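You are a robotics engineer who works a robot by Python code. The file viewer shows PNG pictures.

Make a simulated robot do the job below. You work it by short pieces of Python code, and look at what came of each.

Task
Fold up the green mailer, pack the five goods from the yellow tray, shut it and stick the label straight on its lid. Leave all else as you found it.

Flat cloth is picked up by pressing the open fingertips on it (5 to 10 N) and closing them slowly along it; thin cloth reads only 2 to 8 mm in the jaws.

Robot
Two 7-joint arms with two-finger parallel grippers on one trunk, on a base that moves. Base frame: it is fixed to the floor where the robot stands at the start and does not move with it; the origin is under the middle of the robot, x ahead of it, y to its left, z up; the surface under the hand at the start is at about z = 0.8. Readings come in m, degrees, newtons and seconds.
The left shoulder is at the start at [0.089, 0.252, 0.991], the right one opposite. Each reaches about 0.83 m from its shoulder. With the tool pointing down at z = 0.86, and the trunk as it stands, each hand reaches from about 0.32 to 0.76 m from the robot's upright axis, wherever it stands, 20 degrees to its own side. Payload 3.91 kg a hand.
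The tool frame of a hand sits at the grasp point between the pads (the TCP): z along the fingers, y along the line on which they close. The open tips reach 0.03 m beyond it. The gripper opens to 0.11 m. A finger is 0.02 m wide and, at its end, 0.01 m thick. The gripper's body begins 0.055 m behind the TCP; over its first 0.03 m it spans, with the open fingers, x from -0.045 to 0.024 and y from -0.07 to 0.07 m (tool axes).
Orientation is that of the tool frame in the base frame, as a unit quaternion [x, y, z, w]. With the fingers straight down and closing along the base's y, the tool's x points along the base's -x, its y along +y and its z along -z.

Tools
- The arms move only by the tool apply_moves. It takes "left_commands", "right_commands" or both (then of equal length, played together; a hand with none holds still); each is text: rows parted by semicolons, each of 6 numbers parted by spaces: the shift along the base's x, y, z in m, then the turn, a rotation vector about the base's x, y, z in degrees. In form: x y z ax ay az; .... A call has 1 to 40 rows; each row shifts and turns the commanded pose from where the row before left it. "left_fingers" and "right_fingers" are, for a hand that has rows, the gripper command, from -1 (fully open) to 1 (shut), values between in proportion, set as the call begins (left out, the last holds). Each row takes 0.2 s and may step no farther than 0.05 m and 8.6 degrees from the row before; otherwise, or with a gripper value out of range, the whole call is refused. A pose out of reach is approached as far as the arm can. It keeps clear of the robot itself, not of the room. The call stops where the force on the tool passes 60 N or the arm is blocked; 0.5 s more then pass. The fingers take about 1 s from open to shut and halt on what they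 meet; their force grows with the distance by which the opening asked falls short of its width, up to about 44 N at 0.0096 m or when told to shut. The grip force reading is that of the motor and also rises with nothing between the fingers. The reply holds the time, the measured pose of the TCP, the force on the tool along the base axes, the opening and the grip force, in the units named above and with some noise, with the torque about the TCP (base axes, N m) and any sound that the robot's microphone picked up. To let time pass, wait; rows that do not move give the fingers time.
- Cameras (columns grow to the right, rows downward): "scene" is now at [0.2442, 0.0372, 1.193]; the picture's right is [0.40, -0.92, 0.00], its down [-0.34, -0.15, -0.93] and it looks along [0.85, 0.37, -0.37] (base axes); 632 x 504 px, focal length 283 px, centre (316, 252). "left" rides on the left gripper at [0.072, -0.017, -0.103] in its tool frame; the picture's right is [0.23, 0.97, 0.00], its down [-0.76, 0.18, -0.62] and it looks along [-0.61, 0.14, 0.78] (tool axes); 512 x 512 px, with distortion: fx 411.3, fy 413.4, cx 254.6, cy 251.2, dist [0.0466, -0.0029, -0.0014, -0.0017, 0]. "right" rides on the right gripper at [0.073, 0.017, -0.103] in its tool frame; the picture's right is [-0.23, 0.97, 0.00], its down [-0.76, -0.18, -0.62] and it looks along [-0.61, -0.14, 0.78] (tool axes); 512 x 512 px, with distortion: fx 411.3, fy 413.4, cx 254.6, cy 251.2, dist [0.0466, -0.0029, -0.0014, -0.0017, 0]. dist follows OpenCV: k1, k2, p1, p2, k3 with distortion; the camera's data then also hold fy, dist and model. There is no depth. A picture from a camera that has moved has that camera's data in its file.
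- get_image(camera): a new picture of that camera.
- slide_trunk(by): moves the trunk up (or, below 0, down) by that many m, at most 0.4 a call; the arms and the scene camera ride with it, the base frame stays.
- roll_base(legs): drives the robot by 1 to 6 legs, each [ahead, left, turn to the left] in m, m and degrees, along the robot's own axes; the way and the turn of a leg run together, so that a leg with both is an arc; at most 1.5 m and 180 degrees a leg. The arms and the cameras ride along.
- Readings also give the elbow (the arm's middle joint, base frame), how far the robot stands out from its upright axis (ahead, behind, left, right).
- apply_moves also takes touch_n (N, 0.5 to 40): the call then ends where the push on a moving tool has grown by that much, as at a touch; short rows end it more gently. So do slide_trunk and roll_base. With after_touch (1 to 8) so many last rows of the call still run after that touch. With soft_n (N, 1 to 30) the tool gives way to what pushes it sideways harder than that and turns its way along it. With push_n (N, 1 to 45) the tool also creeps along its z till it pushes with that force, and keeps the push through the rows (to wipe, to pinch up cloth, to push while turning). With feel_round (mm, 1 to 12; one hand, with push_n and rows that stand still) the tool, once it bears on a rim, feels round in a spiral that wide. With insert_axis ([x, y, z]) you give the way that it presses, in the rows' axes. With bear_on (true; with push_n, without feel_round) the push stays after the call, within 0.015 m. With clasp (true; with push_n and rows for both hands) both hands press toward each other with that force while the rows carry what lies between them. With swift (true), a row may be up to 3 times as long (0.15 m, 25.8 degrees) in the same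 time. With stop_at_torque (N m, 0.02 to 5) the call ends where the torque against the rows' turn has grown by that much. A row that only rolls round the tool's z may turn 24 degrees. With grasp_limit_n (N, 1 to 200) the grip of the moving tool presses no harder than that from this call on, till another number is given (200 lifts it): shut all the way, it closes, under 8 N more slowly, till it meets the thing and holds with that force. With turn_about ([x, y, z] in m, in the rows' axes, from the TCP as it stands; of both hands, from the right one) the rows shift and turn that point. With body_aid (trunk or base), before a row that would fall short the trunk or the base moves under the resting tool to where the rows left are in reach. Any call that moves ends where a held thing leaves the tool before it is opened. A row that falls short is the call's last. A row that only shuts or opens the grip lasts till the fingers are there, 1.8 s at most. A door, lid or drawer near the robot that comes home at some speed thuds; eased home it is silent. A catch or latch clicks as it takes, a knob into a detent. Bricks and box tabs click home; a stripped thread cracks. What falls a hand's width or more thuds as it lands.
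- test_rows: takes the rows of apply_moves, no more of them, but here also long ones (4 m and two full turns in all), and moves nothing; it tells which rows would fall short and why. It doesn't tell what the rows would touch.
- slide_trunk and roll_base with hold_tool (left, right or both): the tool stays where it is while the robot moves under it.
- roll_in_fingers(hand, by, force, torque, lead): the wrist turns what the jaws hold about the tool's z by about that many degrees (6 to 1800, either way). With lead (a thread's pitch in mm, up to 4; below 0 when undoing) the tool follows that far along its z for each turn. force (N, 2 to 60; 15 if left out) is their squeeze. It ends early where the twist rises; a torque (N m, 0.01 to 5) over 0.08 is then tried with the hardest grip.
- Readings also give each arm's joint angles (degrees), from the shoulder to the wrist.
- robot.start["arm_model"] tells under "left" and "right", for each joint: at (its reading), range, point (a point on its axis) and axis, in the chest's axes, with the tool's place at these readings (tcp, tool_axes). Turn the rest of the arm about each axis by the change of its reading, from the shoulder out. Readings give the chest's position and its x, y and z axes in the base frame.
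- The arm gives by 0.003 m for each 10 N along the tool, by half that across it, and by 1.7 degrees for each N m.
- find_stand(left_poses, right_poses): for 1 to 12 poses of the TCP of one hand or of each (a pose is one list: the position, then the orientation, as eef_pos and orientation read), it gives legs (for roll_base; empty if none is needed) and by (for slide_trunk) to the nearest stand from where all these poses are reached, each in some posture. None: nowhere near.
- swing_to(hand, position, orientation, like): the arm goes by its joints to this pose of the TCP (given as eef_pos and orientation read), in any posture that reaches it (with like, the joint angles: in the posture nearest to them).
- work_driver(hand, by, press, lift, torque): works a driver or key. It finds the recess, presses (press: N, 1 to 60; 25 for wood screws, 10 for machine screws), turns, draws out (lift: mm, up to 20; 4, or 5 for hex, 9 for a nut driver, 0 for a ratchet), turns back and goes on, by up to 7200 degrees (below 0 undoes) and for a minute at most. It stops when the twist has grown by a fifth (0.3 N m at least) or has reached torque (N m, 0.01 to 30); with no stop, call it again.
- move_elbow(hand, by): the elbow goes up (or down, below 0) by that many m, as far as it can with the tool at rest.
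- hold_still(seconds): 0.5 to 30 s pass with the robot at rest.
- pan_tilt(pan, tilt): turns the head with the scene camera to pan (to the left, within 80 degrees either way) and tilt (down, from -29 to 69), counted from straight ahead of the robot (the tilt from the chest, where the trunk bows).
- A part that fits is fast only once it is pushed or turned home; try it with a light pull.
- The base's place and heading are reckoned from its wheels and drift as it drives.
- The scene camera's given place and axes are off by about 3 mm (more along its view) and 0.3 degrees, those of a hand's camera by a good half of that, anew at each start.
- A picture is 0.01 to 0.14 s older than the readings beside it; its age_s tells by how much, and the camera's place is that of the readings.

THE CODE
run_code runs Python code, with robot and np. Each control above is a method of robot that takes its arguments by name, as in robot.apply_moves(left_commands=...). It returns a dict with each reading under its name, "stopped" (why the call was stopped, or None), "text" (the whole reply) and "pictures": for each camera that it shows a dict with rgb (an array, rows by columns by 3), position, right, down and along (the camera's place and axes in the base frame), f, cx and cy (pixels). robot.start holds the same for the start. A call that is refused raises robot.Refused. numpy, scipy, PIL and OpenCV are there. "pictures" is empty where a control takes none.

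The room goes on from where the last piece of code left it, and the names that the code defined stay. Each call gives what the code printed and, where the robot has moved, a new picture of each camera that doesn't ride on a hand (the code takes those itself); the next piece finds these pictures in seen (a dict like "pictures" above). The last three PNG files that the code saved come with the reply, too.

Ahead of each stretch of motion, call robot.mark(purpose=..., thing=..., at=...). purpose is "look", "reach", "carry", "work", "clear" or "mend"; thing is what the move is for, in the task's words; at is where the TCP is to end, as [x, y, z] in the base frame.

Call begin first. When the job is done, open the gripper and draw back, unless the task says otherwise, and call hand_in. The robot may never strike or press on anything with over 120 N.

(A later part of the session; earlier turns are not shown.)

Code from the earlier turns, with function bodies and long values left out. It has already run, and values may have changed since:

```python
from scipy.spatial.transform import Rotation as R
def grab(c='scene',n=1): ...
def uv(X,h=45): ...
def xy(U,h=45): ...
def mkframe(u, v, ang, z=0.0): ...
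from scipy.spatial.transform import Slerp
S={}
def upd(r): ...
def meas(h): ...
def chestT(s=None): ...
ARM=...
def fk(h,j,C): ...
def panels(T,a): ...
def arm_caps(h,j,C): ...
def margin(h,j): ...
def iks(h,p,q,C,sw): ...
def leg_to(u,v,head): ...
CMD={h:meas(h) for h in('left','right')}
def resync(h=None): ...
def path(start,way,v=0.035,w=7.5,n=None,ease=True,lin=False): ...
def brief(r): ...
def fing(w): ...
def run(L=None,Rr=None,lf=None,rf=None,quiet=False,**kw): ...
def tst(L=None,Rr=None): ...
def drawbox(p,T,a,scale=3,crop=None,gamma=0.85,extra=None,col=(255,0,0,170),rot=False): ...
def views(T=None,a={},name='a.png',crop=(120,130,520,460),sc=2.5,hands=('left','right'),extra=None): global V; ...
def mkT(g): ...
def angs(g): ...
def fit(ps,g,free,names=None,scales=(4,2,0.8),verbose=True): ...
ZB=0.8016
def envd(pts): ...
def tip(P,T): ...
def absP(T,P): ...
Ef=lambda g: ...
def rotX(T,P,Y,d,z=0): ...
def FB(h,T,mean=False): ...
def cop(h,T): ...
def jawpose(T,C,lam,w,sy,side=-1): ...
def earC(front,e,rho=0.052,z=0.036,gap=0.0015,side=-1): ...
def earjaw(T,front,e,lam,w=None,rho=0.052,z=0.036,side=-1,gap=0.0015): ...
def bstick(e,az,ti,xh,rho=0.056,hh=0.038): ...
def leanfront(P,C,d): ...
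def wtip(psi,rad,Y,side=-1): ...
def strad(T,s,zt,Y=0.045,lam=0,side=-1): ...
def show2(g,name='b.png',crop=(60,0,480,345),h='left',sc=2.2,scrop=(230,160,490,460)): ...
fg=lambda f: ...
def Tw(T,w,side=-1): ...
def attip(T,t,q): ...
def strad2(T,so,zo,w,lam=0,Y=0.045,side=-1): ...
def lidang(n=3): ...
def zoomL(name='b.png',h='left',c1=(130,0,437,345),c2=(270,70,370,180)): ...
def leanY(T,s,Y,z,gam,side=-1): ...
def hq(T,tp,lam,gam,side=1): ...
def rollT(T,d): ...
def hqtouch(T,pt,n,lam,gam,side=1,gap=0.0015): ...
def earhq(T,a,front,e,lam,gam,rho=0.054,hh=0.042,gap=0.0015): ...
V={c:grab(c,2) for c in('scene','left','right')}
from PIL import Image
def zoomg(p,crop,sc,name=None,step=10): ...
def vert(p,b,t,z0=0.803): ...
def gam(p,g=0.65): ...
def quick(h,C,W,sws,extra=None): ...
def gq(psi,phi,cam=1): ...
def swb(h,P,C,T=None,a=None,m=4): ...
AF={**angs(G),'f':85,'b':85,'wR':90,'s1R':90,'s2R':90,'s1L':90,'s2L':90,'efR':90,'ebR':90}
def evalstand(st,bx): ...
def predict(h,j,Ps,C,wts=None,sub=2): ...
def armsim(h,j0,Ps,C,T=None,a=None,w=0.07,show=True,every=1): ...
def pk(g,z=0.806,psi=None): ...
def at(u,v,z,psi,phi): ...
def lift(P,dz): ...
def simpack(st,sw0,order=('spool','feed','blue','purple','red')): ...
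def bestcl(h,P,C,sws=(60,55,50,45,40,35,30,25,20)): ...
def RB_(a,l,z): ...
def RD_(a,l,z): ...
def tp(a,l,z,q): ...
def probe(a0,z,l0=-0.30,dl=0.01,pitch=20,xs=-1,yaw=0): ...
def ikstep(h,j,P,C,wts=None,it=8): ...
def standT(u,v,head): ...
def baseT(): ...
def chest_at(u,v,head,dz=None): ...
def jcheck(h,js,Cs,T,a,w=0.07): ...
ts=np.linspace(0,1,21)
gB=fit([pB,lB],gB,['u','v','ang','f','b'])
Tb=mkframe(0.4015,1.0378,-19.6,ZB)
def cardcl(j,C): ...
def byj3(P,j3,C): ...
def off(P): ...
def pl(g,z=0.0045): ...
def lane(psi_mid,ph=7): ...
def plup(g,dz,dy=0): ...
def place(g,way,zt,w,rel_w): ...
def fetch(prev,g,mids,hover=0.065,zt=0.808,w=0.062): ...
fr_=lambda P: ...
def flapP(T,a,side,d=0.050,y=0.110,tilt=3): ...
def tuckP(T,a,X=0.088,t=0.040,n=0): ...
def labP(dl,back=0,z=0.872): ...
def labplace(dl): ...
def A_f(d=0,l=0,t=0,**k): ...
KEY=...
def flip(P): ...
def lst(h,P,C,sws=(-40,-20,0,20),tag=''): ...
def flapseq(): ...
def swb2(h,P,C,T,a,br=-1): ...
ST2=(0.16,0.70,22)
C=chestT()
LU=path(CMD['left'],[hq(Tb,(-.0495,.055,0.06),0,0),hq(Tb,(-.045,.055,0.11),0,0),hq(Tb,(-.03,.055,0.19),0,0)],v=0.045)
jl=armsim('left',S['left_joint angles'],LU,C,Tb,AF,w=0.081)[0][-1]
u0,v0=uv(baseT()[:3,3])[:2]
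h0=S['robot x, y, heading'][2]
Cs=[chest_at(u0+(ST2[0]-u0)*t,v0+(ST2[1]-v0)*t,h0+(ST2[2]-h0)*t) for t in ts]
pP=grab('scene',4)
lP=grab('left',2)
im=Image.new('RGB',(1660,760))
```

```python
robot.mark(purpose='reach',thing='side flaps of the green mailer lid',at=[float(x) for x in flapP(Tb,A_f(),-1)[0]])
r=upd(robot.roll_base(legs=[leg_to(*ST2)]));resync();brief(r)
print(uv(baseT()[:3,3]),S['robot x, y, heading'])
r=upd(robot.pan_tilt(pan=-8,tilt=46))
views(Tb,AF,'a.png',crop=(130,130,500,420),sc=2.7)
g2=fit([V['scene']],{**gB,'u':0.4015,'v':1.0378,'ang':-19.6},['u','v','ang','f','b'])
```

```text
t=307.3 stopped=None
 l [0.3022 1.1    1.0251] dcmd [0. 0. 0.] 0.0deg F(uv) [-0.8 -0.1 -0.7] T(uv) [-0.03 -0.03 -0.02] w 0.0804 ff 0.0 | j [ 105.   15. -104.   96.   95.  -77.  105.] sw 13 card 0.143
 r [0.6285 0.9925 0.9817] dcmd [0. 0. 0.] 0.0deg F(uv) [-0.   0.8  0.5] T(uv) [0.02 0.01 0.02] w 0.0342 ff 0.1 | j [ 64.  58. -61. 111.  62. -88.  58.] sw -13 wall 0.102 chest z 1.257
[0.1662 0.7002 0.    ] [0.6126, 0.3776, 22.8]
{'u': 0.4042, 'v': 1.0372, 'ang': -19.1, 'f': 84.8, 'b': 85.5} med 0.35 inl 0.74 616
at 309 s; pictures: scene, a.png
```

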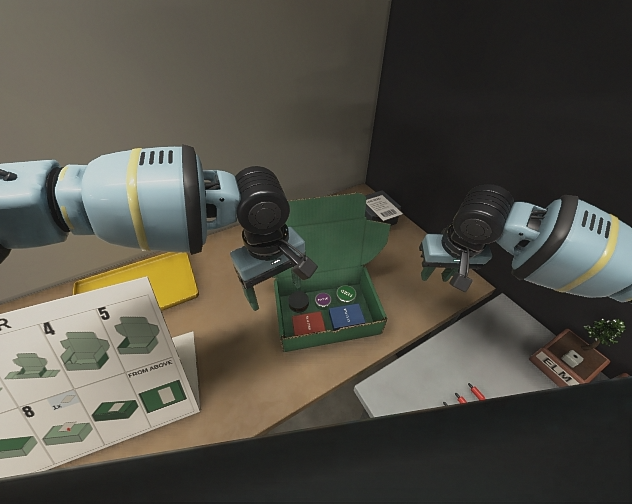

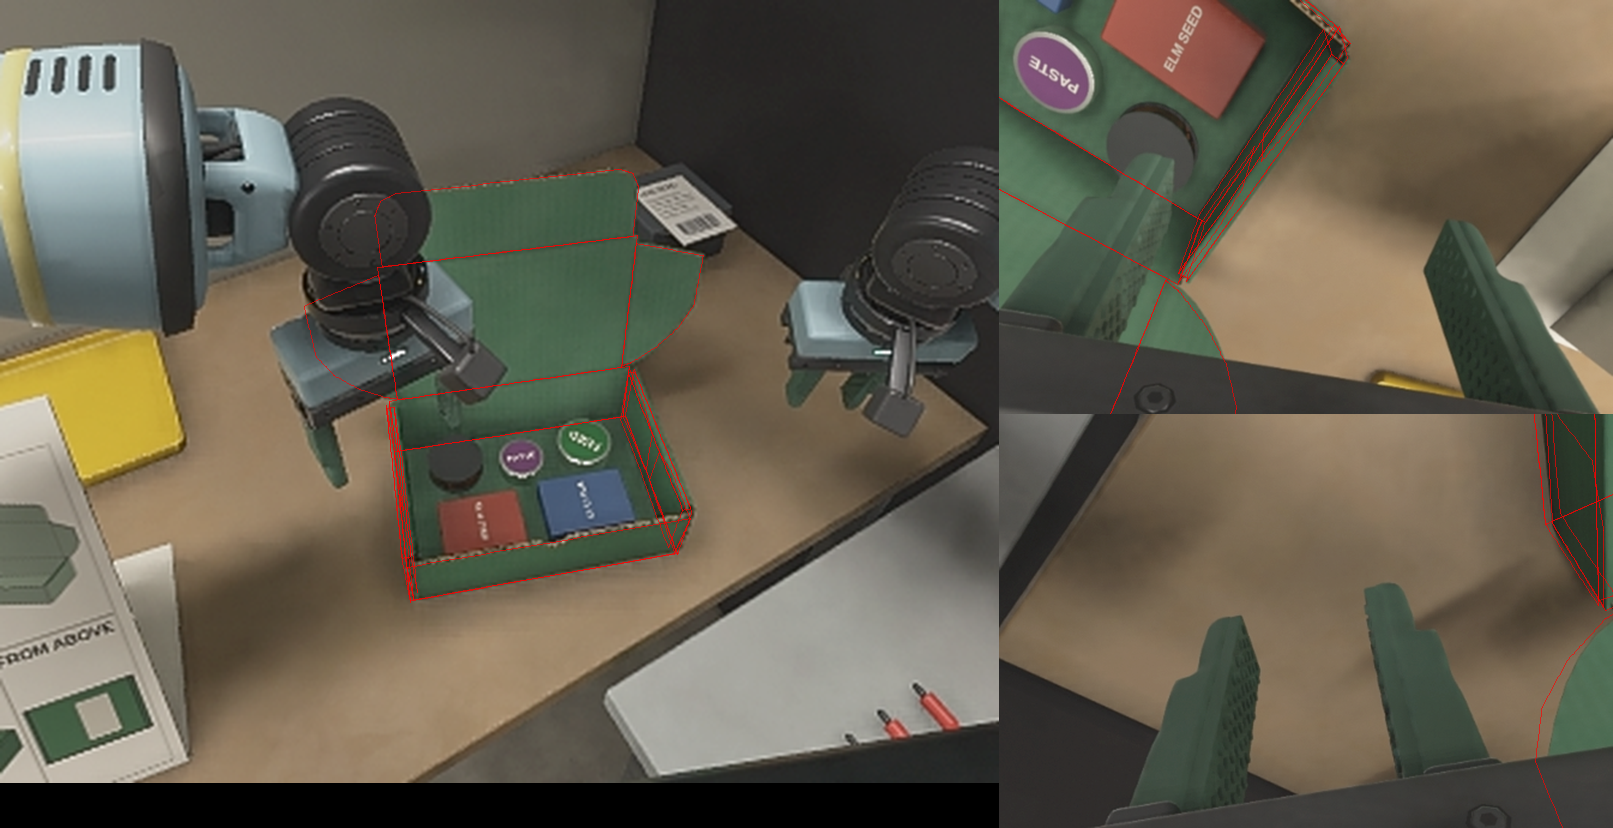

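```python
Tb=mkframe(0.4025,1.0375,-19.3,ZB);C=chestT();AF.update(f=85,b=85.3)
a0=A_f()
PL=flapP(Tb,a0,-1,y=0.158,d=0.052);PR=flapP(Tb,a0,1,y=0.158,d=0.052)
def mid(A,B,f,fr,dp=(0,0,0)): return (A[0]+(B[0]-A[0])*f+xy(dp),Slerp([0,1],R.concatenate([A[1],B[1]]))(fr))
LP=path(CMD['left'],[mid(CMD['left'],PL,.5,.6,(-0.015,0,0.018)),PL],v=0.04,w=8.2);RP=path(CMD['right'],[mid(CMD['right'],PR,.5,.6,(0.01,0,0.03)),PR],v=0.04,w=8.2)
n=max(len(LP),len(RP))
LP=path(CMD['left'],[mid(CMD['left'],PL,.5,.6,(-0.015,0,0.018)),PL],v=0.04,w=8.2,n=n);RP=path(CMD['right'],[mid(CMD['right'],PR,.5,.6,(0.01,0,0.03)),PR],v=0.04,w=8.2,n=n)
jl=armsim('left',S['left_joint angles'],LP,C,Tb,a0,w=0.06)[0][-1];jr=armsim('right',S['right_joint angles'],RP,C,Tb,a0,w=0.035)[0][-1]
FL=[flapP(Tb,A_f(d,l),-1) for d,l in [(0,0)]+flapseq()];FR=[flapP(Tb,A_f(d,l),1) for d,l in [(0,0)]+flapseq()]
jsl=armsim('left',jl,FL,C,w=0.003)[0];jsr=armsim('right',jr,FR,C,w=0.003)[0]
print(np.array(jsl)[::3].round(0));print(np.array(jsr)[::3].round(0))
print(len(LP),len(FL),tst(LP+FL,RP+FR) if len(LP)+len(FL)<=40 else tst(LP[1::2]+[PL]+FL,RP[1::2]+[PR]+FR))
```

```text
n 16 end [101.   9. -96.  52. 100. -88. -44.] sw 6 {'Hbox': '36@14', 'Fbox': '26@12', 'mar': '27@15'}
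  n 16 end [  89.   25.  -70.   54.   78. -101.  -66.] sw -19 {'Hbox': '36@15', 'Fbox': '28@13', 'mar': '14@15'}
  n 22 end [  92.   -1. -133.  107.   20.  -93.  143.] sw 25 {'Hwood': '68@21', 'mar': '14@21'}
  n 22 end [ 42.  49. -77. 123. -17. -68.  91.] sw -16 {'Hgrey': '66@21', 'mar': '14@10'}
[[  97.    9.  -97.   53.   99.  -84.  -44.]
 [  98.   12.  -98.   62.   98.  -82.  -15.]
 [  99.   13. -100.   67.   97.  -81.   12.]
 [ 100.   11. -101.   69.   97.  -80.   38.]
 [ 101.    9. -103.   73.   95.  -78.   64.]
 [ 104.   12. -110.   95.   75.  -70.   97.]
 [ 102.    8. -120.  109.   44.  -77.  126.]
 [  92.   -1. -133.  107.   20.  -93.  143.]]
[[  85.   25.  -70.   55.   77.  -97.  -65.]
 [  83.   29.  -69.   65.   76.  -98.  -38.]
 [  81.   31.  -67.   73.   75.  -99.  -10.]
 [  80.   31.  -66.   77.   73. -100.   16.]
 [  77.   31.  -65.   84.   69. -100.   42.]
 [  69.   40.  -66.  107.   55.  -90.   62.]
 [  57.   48.  -71.  124.   24.  -79.   76.]
 [  42.   49.  -77.  123.  -17.  -68.   91.]]
16 22 every row is in reach
at 309 s; pictures: scene
```

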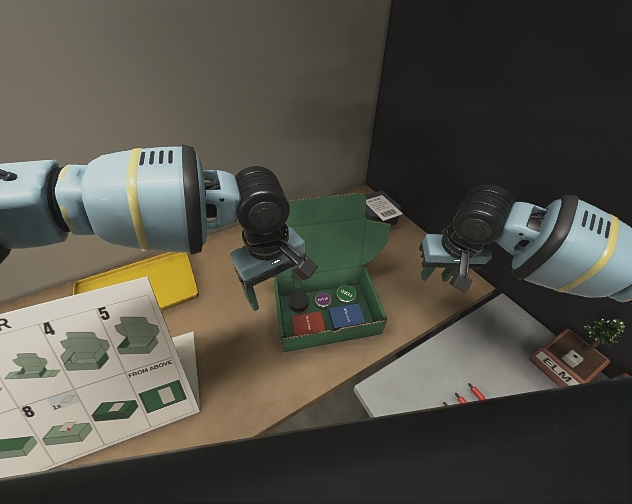

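```python
r=run(LP,RP,lf=fing(0.030),rf=fing(0.030),grasp_limit_n=200)
views(Tb,a0,'a.png',crop=(200,110,460,370),sc=3.2)
im=Image.new('RGB',(1640,560))
for i,h in enumerate(('left','right')): im.paste(drawbox(V[h],Tb,a0,1.6,(0,0,512,345)),(820*i,0))
im.save('b.png')
```

```text
t=312.4 stopped=None
 l [0.3035 1.2622 1.0614] dcmd [-3.9  1.3 -0.3] 0.3deg F(uv) [0.1 1.3 0.4] T(uv) [-0.01  0.01  0.  ] w 0.0299 ff 0.0 | j [100.  10. -94.  52.  99. -89. -44.] sw 4 card 0.134
 r [0.6177 1.1533 1.0602] dcmd [ 1.6  0.6 -1.5] 0.3deg F(uv) [-0.1 -0.1 -0.4] T(uv) [-0.03 -0.    0.  ] w 0.0298 ff 0.0 | j [  89.   25.  -68.   54.   76. -102.  -66.] sw -20 wall 0.184
 EXTRA: left joints allow a turn about the tool's z of: [120.0, -220.0] | right joints allow a turn about the tool's z of: [240.0, -100.0] chest z 1.258
at 312 s; pictures: scene, a.png, b.png
```

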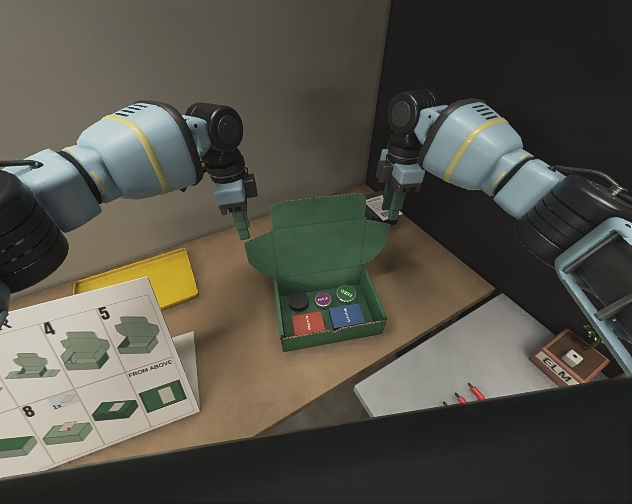

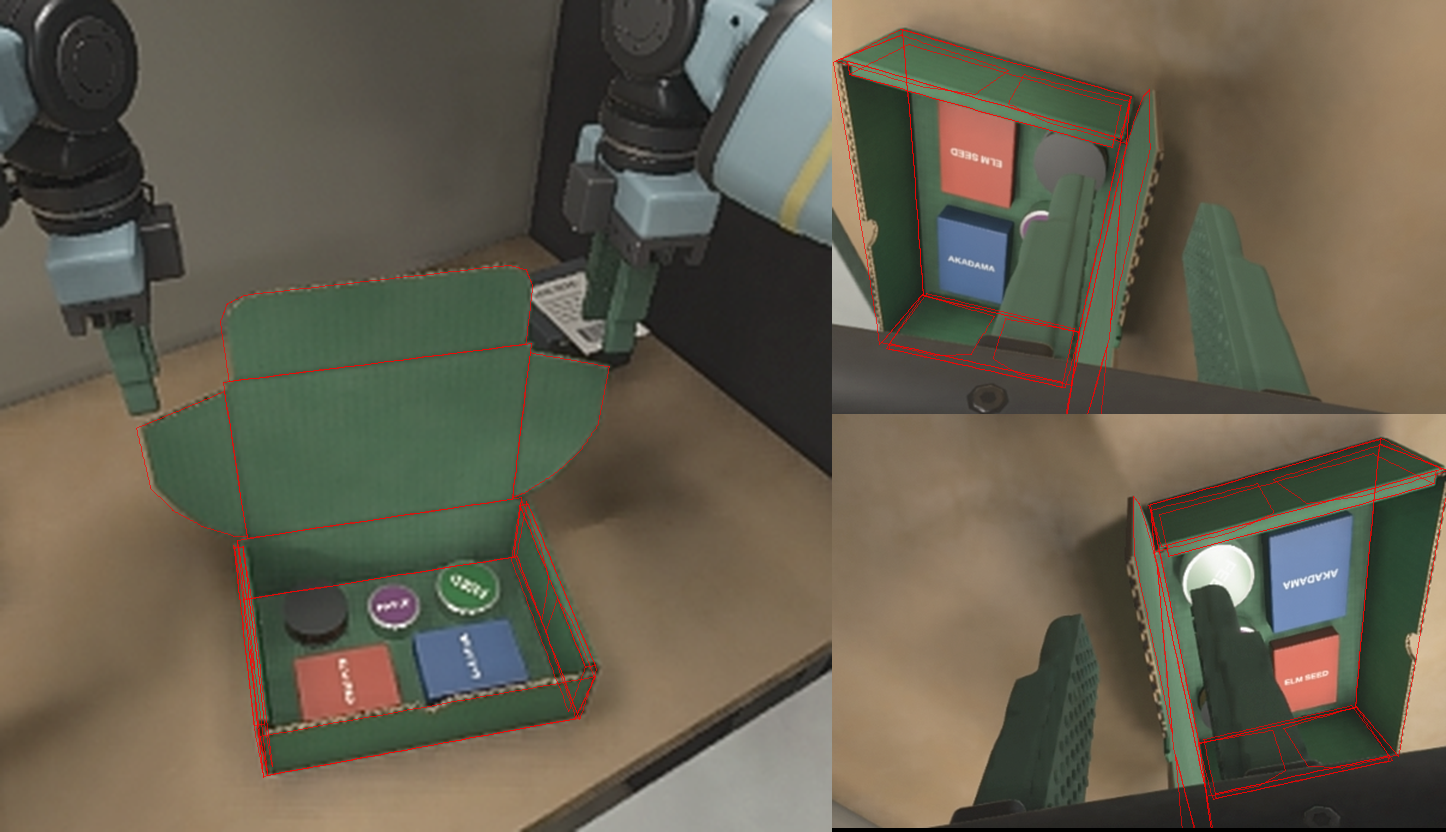

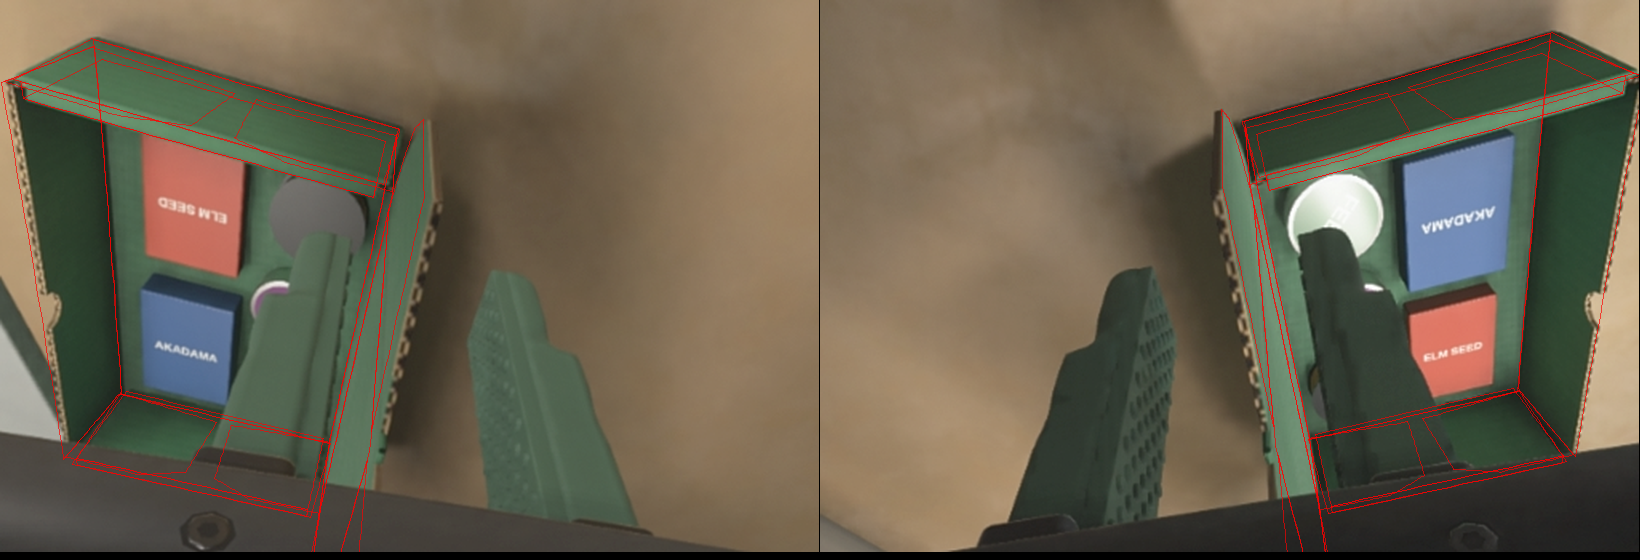

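```python
g0={**AF,'u':0.4025,'v':1.0375,'ang':-19.3,'l':-0.8,'dL':0,'dR':0,'ro':0}
gF=fit([V['left'],V['right']],g0,['u','v','ang','f','l'],scales=(2,0.8))
gF2=fit([V['left'],V['right'],V['scene']],g0,['u','v','ang','f','l'],scales=(2,0.8))
gFl=fit([V['left']],gF,['u','v'],scales=(2,0.8));gFr=fit([V['right']],gF,['u','v'],scales=(2,0.8))
im=Image.new('RGB',(1640,900))
im.paste(drawbox(V['left'],mkT(gF),angs(gF),2.6,(0,0,315,345)),(0,0));im.paste(drawbox(V['right'],mkT(gF),angs(gF),2.6,(197,0,512,345)),(820,0))
im.save('b.png')
```

```text
{'u': 0.4018, 'v': 1.0379, 'ang': -19.6, 'f': 87.0, 'l': -0.5} med 1.83 inl 0.36 552
{'u': 0.4029, 'v': 1.0376, 'ang': -19.6, 'f': 86.8, 'l': -0.5} med 0.95 inl 0.52 1286
{'u': 0.4028, 'v': 1.0397} med 2.0 inl 0.35 288
{'u': 0.403, 'v': 1.0373} med 1.17 inl 0.49 281
at 312 s; pictures: b.png
```

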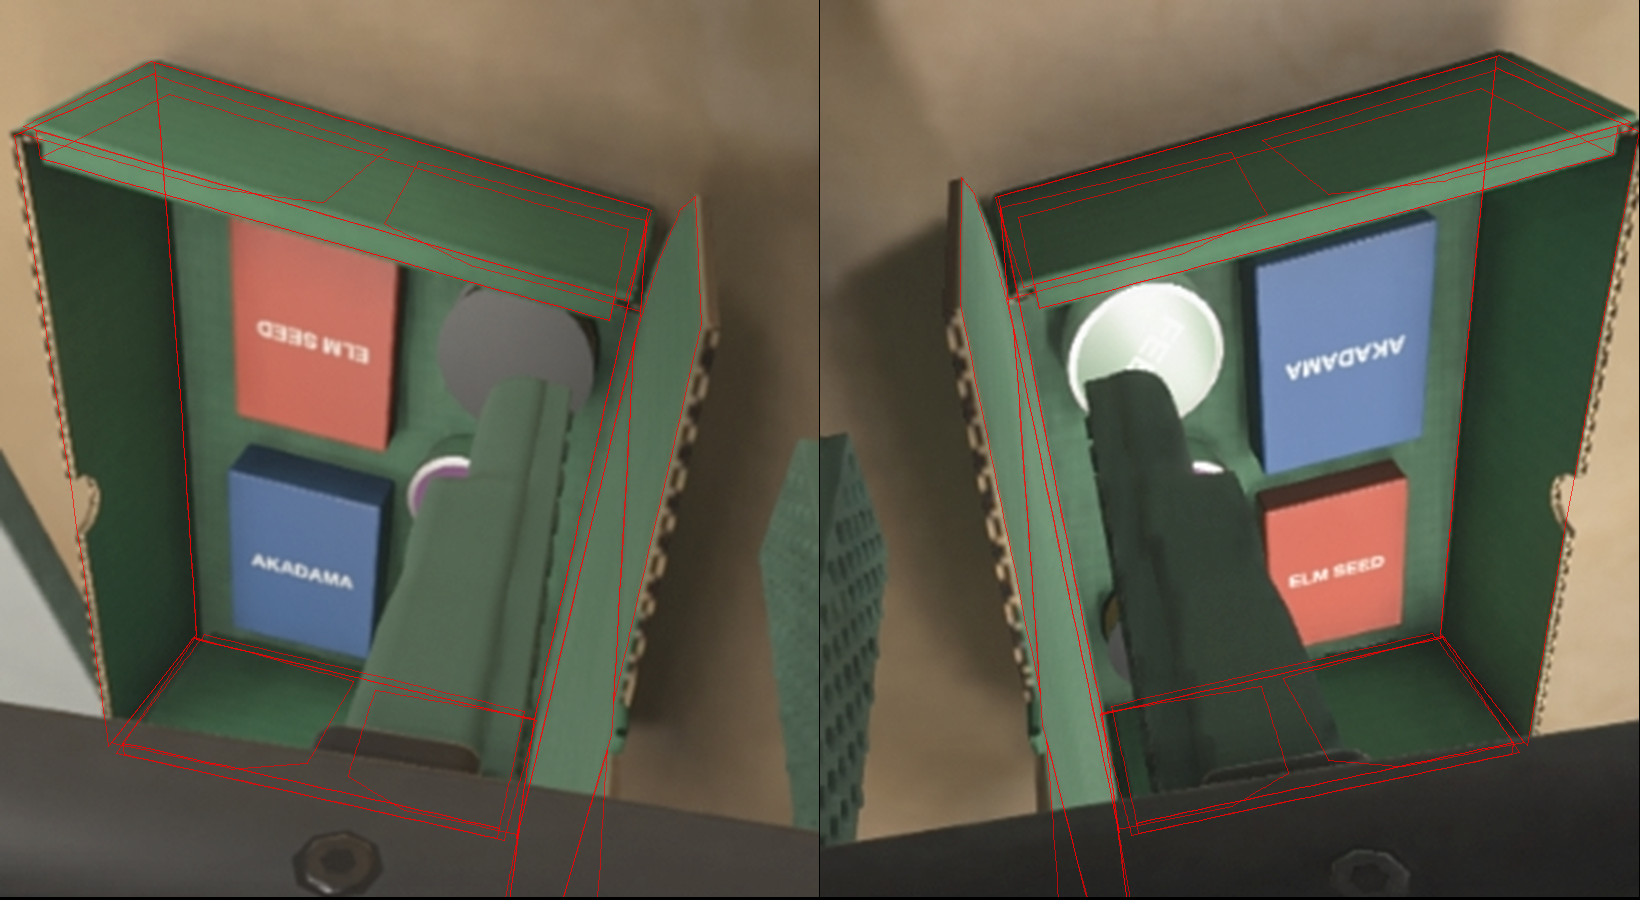

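```python
Tb=mkframe(0.4025,1.038,-19.6,ZB);L0=-1.1;AF.update(f=85.5,b=85.3)
a0=A_f(0,L0)
eL=xy([0.003,-0.001,0]);eR=xy([-0.001,-0.0005,0])
def sh(P,e): return (P[0]+e,P[1])
LP=[sh(flapP(Tb,a0,-1,y=y),eL) for y in(.148,.132,.118,.111)];RP=[sh(flapP(Tb,a0,1,y=y),eR) for y in(.148,.132,.118,.111)]
r=run(LP,RP,lf=fing(0.022),rf=fing(0.022))
def inflap(h,a_): 
    D=panels(Tb,a_)['dL' if h=='left' else 'dR'][0];return tip(meas(h),D).round(4)
print(inflap('left',a0),inflap('right',a0))
views(Tb,a0,'a.png',crop=(200,110,460,370),sc=3.2)
```

```text
t=313.7 stopped=None
 l [0.3108 1.2598 1.0141] dcmd [-2.2  0.7 -0.5] 0.4deg F(uv) [-0.1  0.6  0.4] T(uv) [-0.02 -0.04  0.  ] w 0.0221 ff 0.0 | j [ 96.   7. -97.  48.  99. -85. -46.] sw 6 card 0.105
 r [0.6143 1.1517 1.0137] dcmd [ 0.8  0.5 -0.9] 0.5deg F(uv) [-0.1 -0.4  0.6] T(uv) [-0.03 -0.    0.  ] w 0.0221 ff 0.1 | j [ 86.  24. -70.  52.  77. -98. -66.] sw -18 wall 0.187
 EXTRA: left joints allow a turn about the tool's z of: [120.0, -220.0] | right joints allow a turn about the tool's z of: [240.0, -100.0] chest z 1.258
[-0.0493  0.1105 -0.0001] [ 0.0499  0.1101 -0.0003]
at 314 s; pictures: scene, a.png
```

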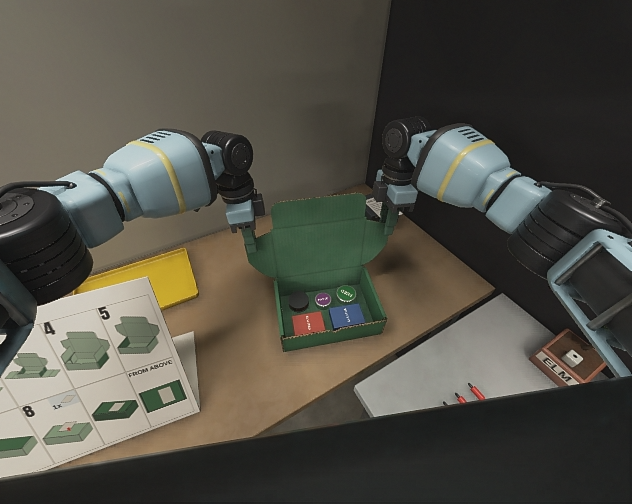

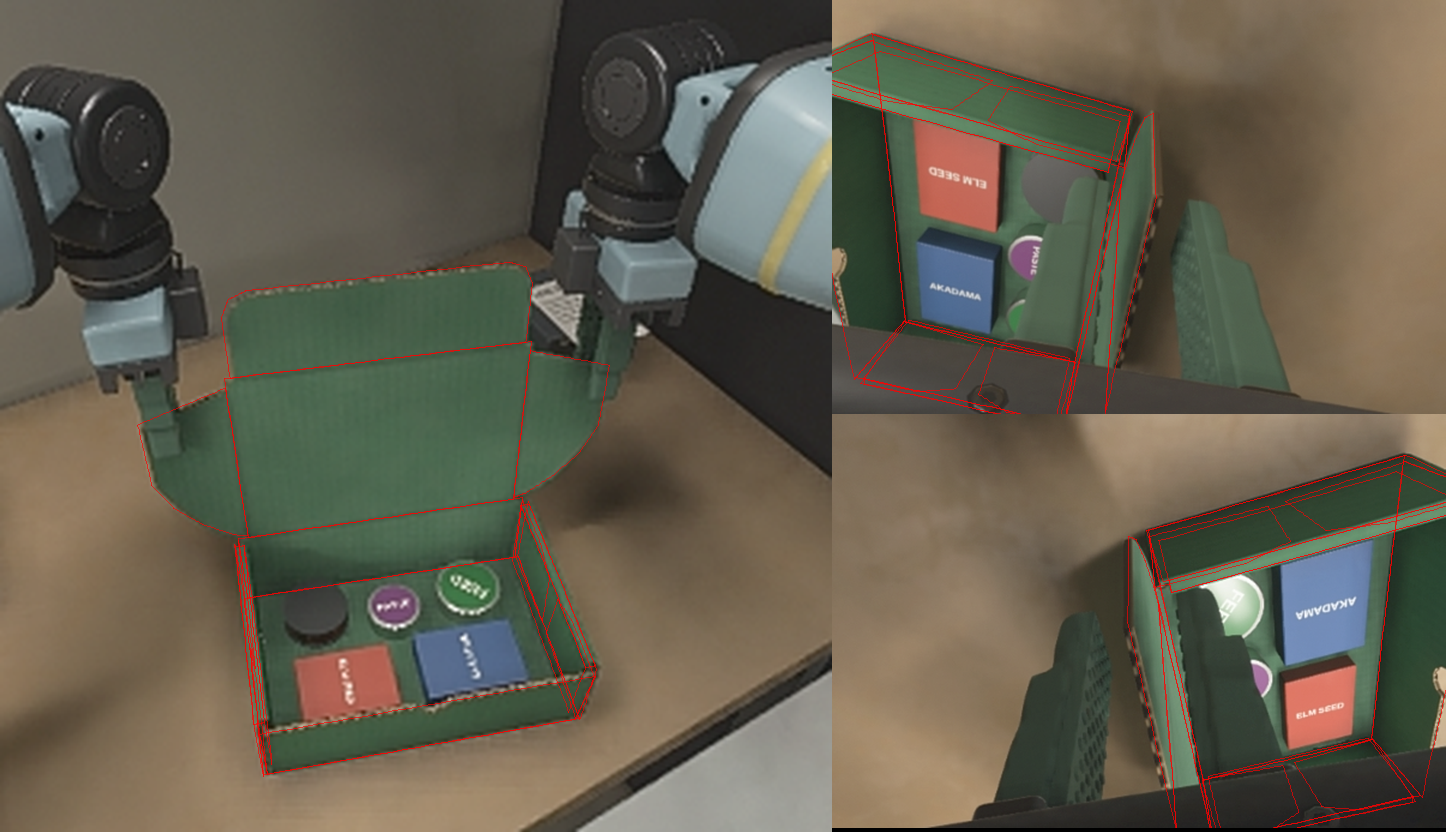

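```python
r=run([CMD['left']],[CMD['right']],lf=1,rf=1)
assert 0.0005<S['left_gripper_width']<0.005 and 0.0005<S['right_gripper_width']<0.005
seq=[(d,L0) for d in (4,11,19,27,35,43,51,59,67,75,82,88)]
LP=[sh(flapP(Tb,A_f(d,l),-1,y=.1105),eL*(1-d/180)) for d,l in seq];RP=[sh(flapP(Tb,A_f(d,l),1,y=.1105),eR*(1-d/180)) for d,l in seq]
robot.mark(purpose='work',thing='fold in the side flaps of the green mailer lid',at=[float(x) for x in RP[-1][0]])
r=run(LP,RP)
a1=A_f(88,L0);print(inflap('left',a1),inflap('right',a1),FB('left',Tb),FB('right',Tb))
views(Tb,a1,'a.png',crop=(200,110,460,370),sc=3.2)
```

```text
t=315.0 stopped=None
 l [0.3109 1.26   1.014 ] dcmd [-2.2  0.9 -0.6] 0.4deg F(uv) [-1.1  0.8  1.1] T(uv) [ 0.09 -0.06 -0.01] w 0.0018 ff 44.4 | j [ 96.   7. -97.  48.  99. -85. -46.] sw 6 card 0.106
 r [0.6143 1.1512 1.0135] dcmd [ 0.8  0.  -1.1] 0.5deg F(uv) [2.7 0.3 1.4] T(uv) [ 0.06 -0.13 -0.05] w 0.0018 ff 44.4 | j [ 85.  24. -70.  53.  77. -98. -66.] sw -18 wall 0.187
 EXTRA: left joints allow a turn about the tool's z of: [120.0, -220.0] | right joints allow a turn about the tool's z of: [240.0, -100.0] chest z 1.258
t=317.9 stopped=None
 l [0.3405 1.1956 1.0199] dcmd [-0.8  1.1  0.6] 0.1deg F(uv) [-0.6 -0.1 -2. ] T(uv) [ 0.07 -0.01 -0.1 ] w 0.0018 ff 43.7 | j [ 100.    6. -101.   64.   98.  -82.   57.] sw 10 card 0.127
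 r [0.5501 1.1196 1.0203] dcmd [ 0.2 -0.2  1. ] 0.3deg F(uv) [-1.1  0.4  1.8] T(uv) [ 0.02 -0.04  0.13] w 0.0018 ff 44.2 | j [  79.   28.  -65.   77.   71. -102.   38.] sw -23 bons 0.169
 EXTRA: left joints allow a turn about the tool's z of: [220.0, -120.0] | right joints allow a turn about the tool's z of: [140.0, -210.0] chest z 1.258
[-0.0493  0.1112  0.0005] [0.0506 0.1114 0.0002] (array([-0.5, -0.3, -2. ]), array([ 0.07,  0.01, -0.1 ])) (array([-1.2,  0. ,  1.8]), array([ 0.03, -0.03,  0.13]))
at 318 s; pictures: scene, a.png
```

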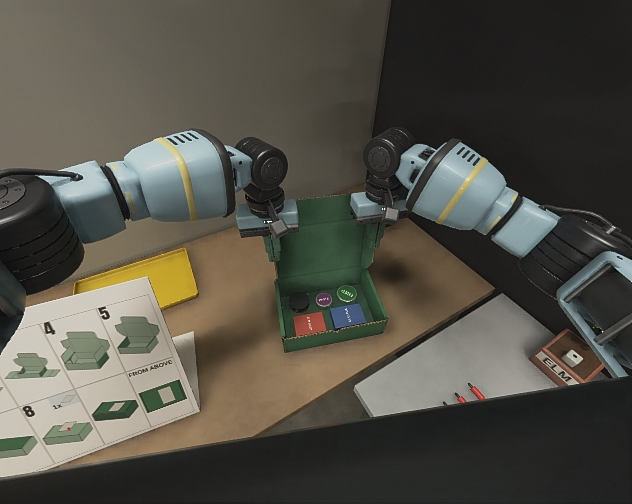

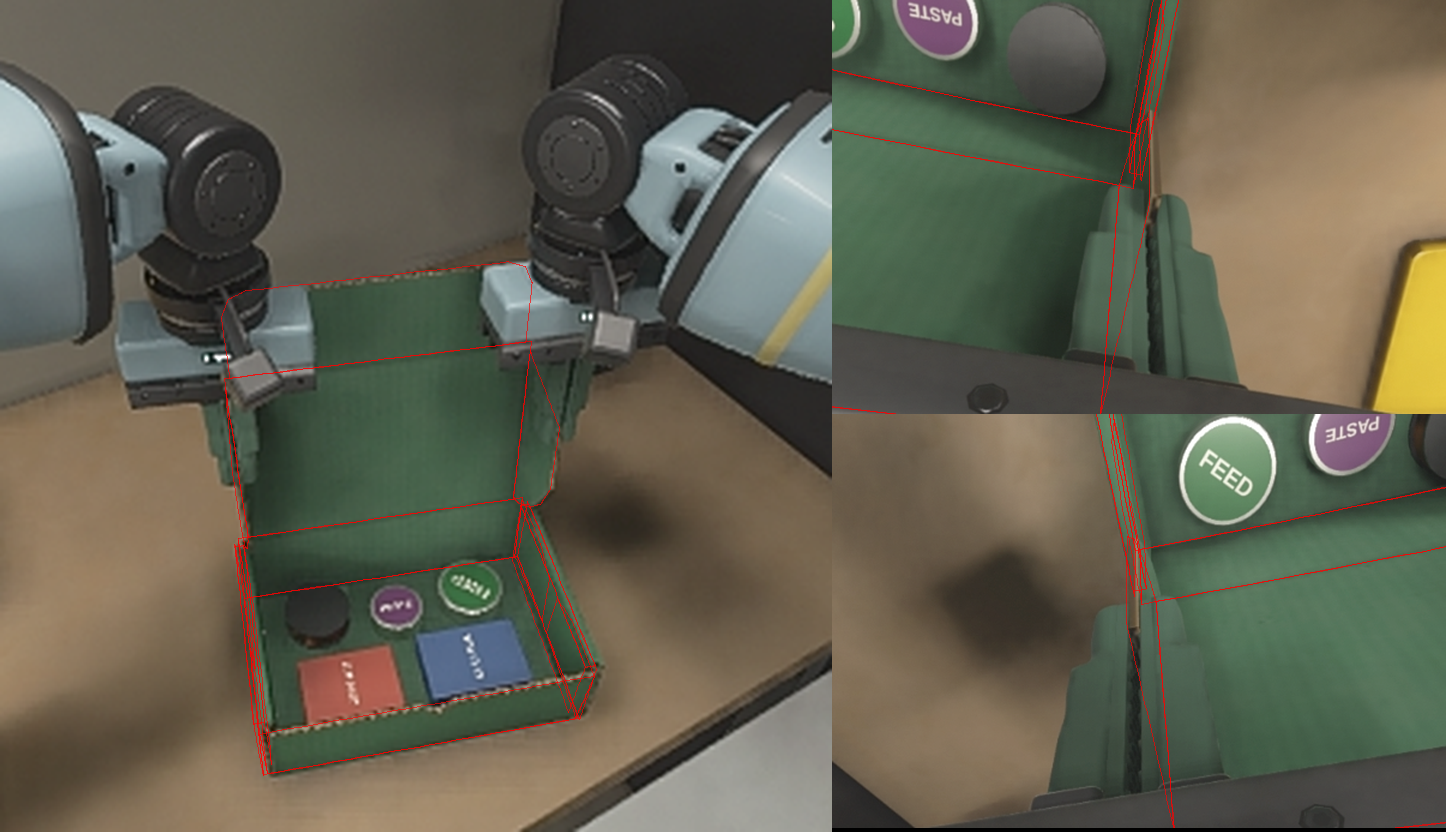

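```python
seq=[(93,0.5),(96,5),(97,12),(97,19.5),(97,27),(97,34),(97,39)]
LP=[sh(flapP(Tb,A_f(d,l),-1,y=.1105),eL*.4) for d,l in seq];RP=[sh(flapP(Tb,A_f(d,l),1,y=.1105),eR*.4) for d,l in seq]
robot.mark(purpose='work',thing='shut the lid of the green mailer, side flaps inside',at=[float(x) for x in flapP(Tb,A_f(97,62),1)[0]])
r=run(LP,RP)
a1=A_f(97,39);print(inflap('left',a1),inflap('right',a1),FB('left',Tb),FB('right',Tb))
views(Tb,a1,'a.png',crop=(200,140,460,400),sc=3.2)
```

```text
t=319.7 stopped=None
 l [0.3182 1.1161 0.9629] dcmd [-2.1  3.6  1.4] 0.5deg F(uv) [-0.1 -0.   2.9] T(uv) [-0.23  0.15 -0.09] w 0.0018 ff 44.0 | j [ 103.    8. -120.  108.   47.  -74.  124.] sw 23 card 0.127
 r [0.513  1.0412 0.9599] dcmd [-1.1 -1.9 -1.6] 0.2deg F(uv) [-0.6 -0.7 -2.4] T(uv) [ 0.04 -0.11  0.09] w 0.0018 ff 44.0 | j [ 58.  48. -71. 123.  27. -80.  76.] sw -17 bons 0.087
 EXTRA: left joints allow a turn about the tool's z of: [140.0, -120.0] | right joints allow a turn about the tool's z of: [160.0, -300.0] chest z 1.257
[-0.0468  0.1101 -0.0014] [0.053  0.1105 0.0003] (array([-0.1, -0. ,  2.9]), array([-0.27,  0.06, -0.09])) (array([-0.3, -0.9, -2.4]), array([ 0.08, -0.09,  0.09]))
at 320 s; pictures: scene, a.png
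```

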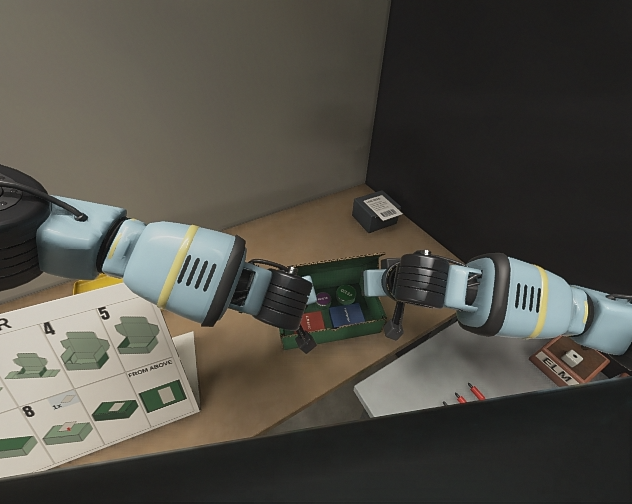

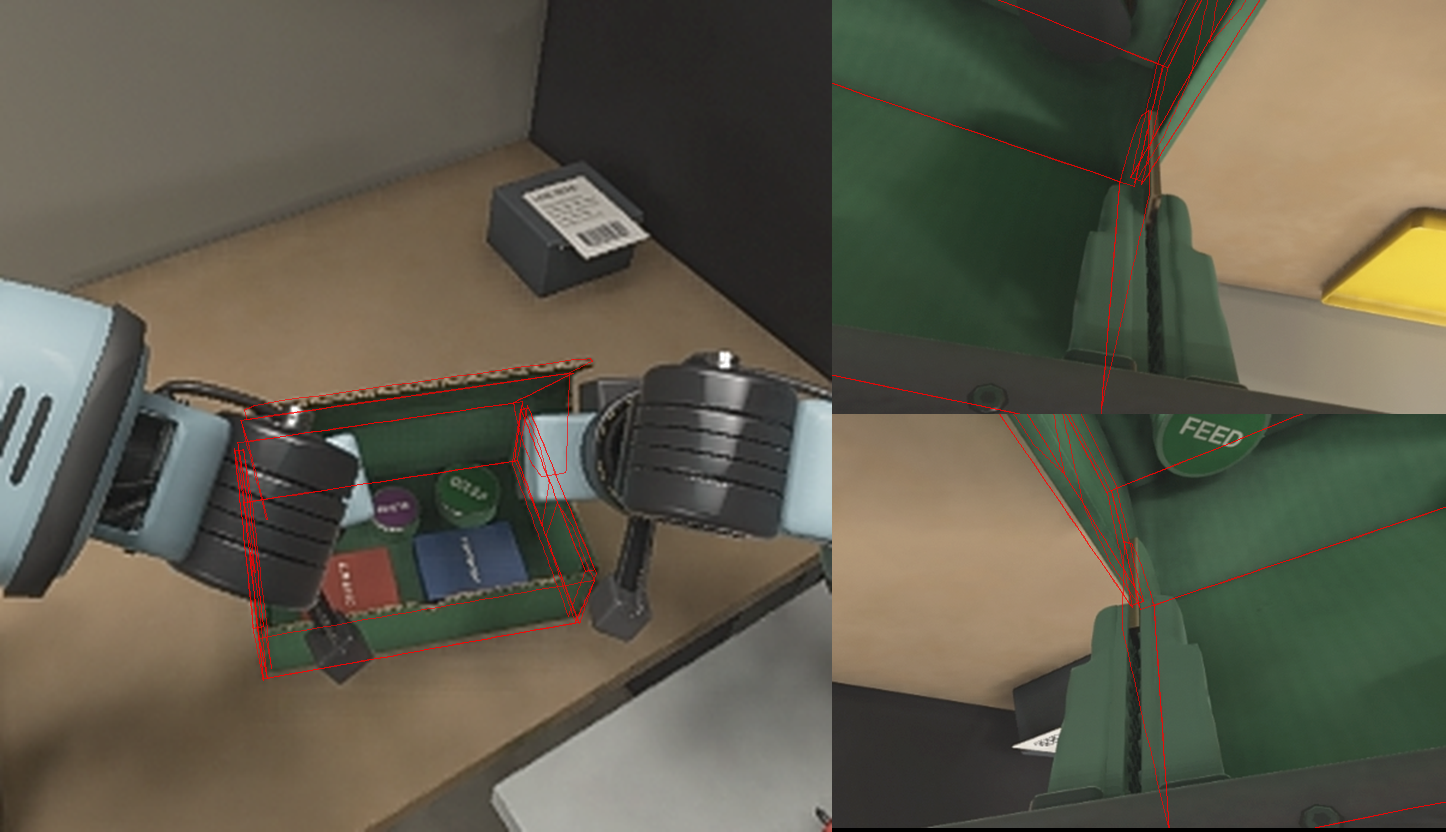

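```python
seq=[(97,44),(97,50),(97,55.5),(97,59.5),(97,61)]
LP=[sh(flapP(Tb,A_f(d,l),-1,y=.1105),xy([0.001,-0.002,0])) for d,l in seq];RP=[sh(flapP(Tb,A_f(d,l),1,y=.1105),xy([0,0.001,0.001])) for d,l in seq]
r=run(LP,RP)
a1=A_f(97,61);print(inflap('left',a1),inflap('right',a1),FB('left',Tb),FB('right',Tb))
views(Tb,a1,'a.png',crop=(200,170,460,430),sc=3.2)
im=Image.new('RGB',(1640,560))
for i,h in enumerate(('left','right')): im.paste(gam(V[h],0.75).crop((0,0,512,345)).resize((819,552),Image.LANCZOS),(820*i,0))
im.save('b.png')
```

```text
t=321.1 stopped=None
 l [0.3106 1.0899 0.9124] dcmd [-1.4  1.4  2.7] 0.4deg F(uv) [1.3 1.9 3.7] T(uv) [0.08 0.21 0.14] w 0.0018 ff 43.7 | j [  90.    2. -128.  107.   18.  -94.  139.] sw 20 card 0.096
 r [0.5053 1.0196 0.9092] dcmd [-1.2 -2.2 -1.5] 0.4deg F(uv) [-0.1 -1.1 -1. ] T(uv) [ 0.22 -0.11  0.01] w 0.0018 ff 44.5 | j [ 44.  49. -78. 123. -16. -69.  93.] sw -15 bons 0.072
 EXTRA: left joints allow a turn about the tool's z of: [330.0, -110.0] | right joints allow a turn about the tool's z of: [160.0, -310.0] chest z 1.258
[-0.0481  0.1126 -0.0001] [0.0512 0.1115 0.0007] (array([0.6, 2.2, 3.7]), array([0.01, 0.23, 0.14])) (array([ 0.3, -1. , -1. ]), array([ 0.24, -0.03,  0.01]))
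at 321 s; pictures: scene, a.png, b.png
```

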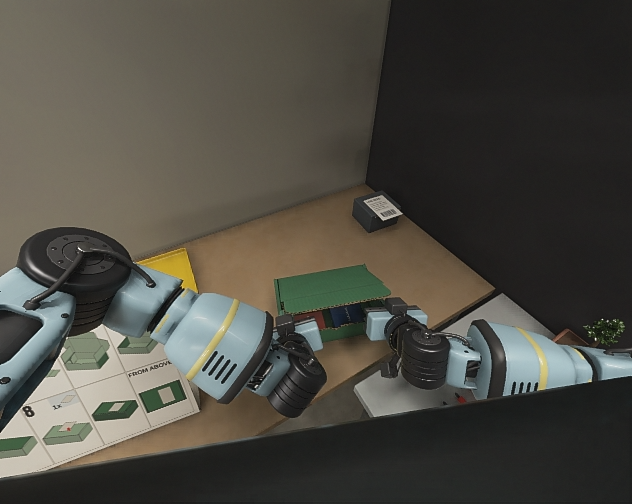

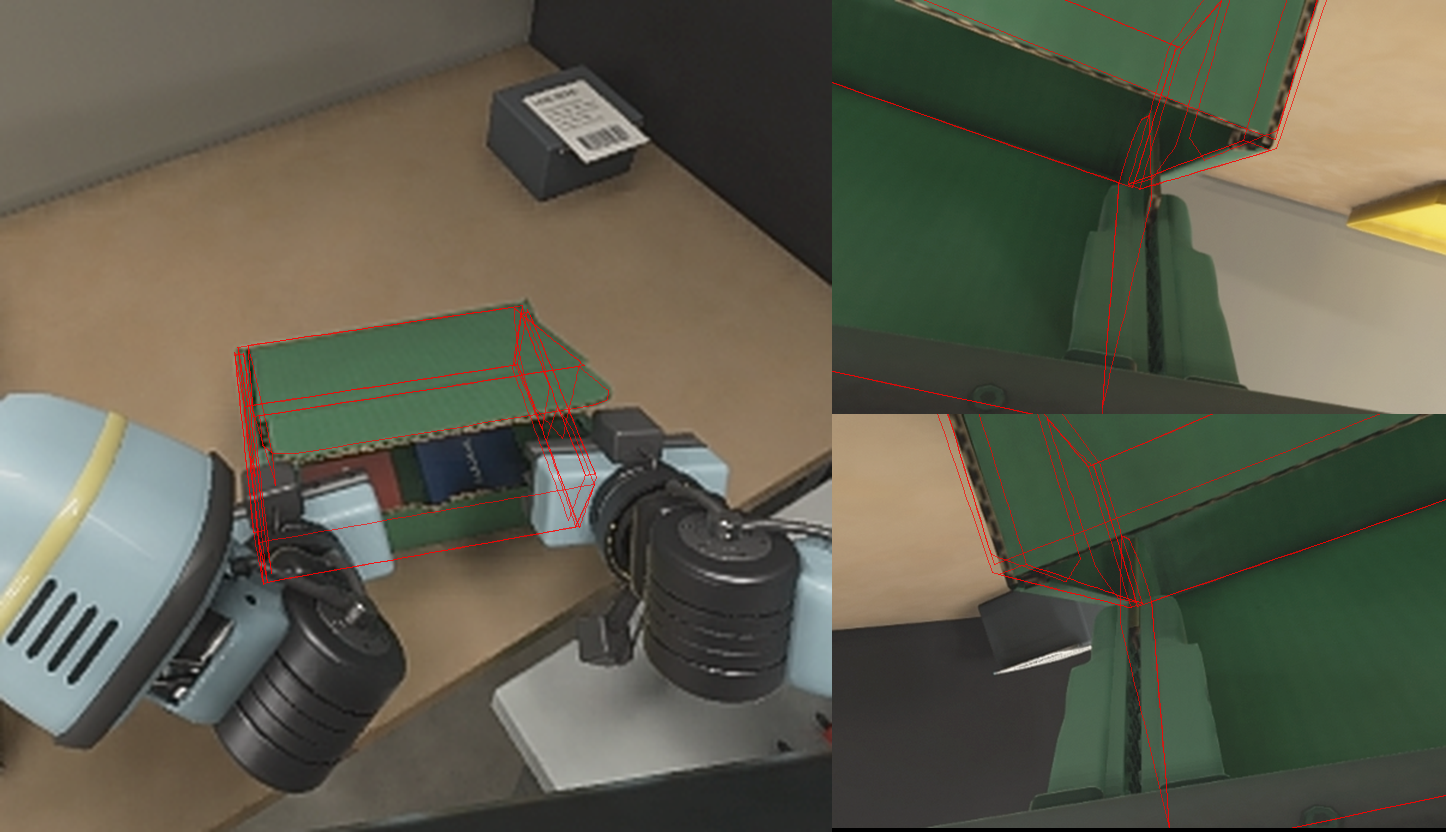

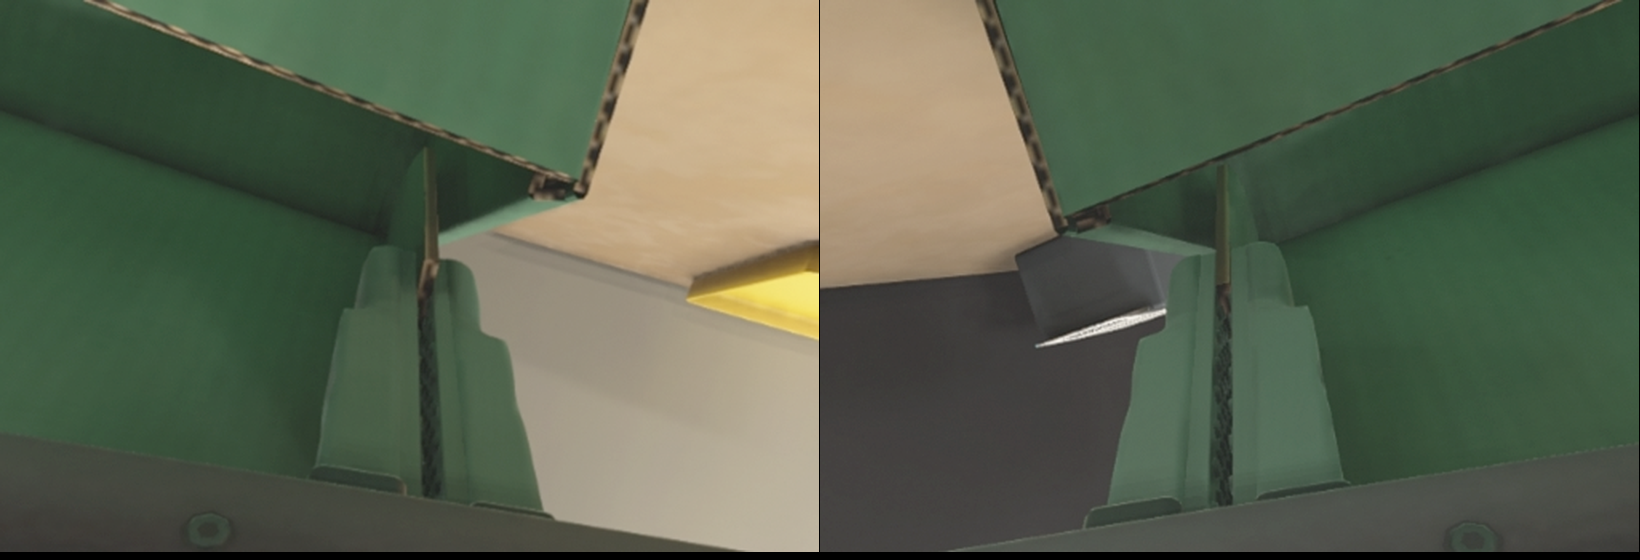

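```python
g0={**A_f(97,61),'u':0.4035,'v':1.042,'ang':-20,'b':87,'l':59.5,'ro':0}
gT=fit([V['left'],V['right'],V['scene']],g0,['u','v','ang','f','l'],scales=(3,1.5,0.8))
s=drawbox(V['scene'],mkT(gT),angs(gT),5,(255,245,415,365));l=drawbox(V['left'],mkT(gT),angs(gT),1.6,(0,0,512,250));r_=drawbox(V['right'],mkT(gT),angs(gT),1.6,(0,0,512,250))
im=Image.new('RGB',(1620,800));im.paste(s,(0,0));im.paste(l,(800,0));im.paste(r_,(800,400));im.save('a.png')
```

```text
{'u': 0.4049, 'v': 1.0408, 'ang': -17.4, 'f': 89.1, 'l': 59.6} med 1.1 inl 0.46 537
at 321 s; pictures: a.png
```

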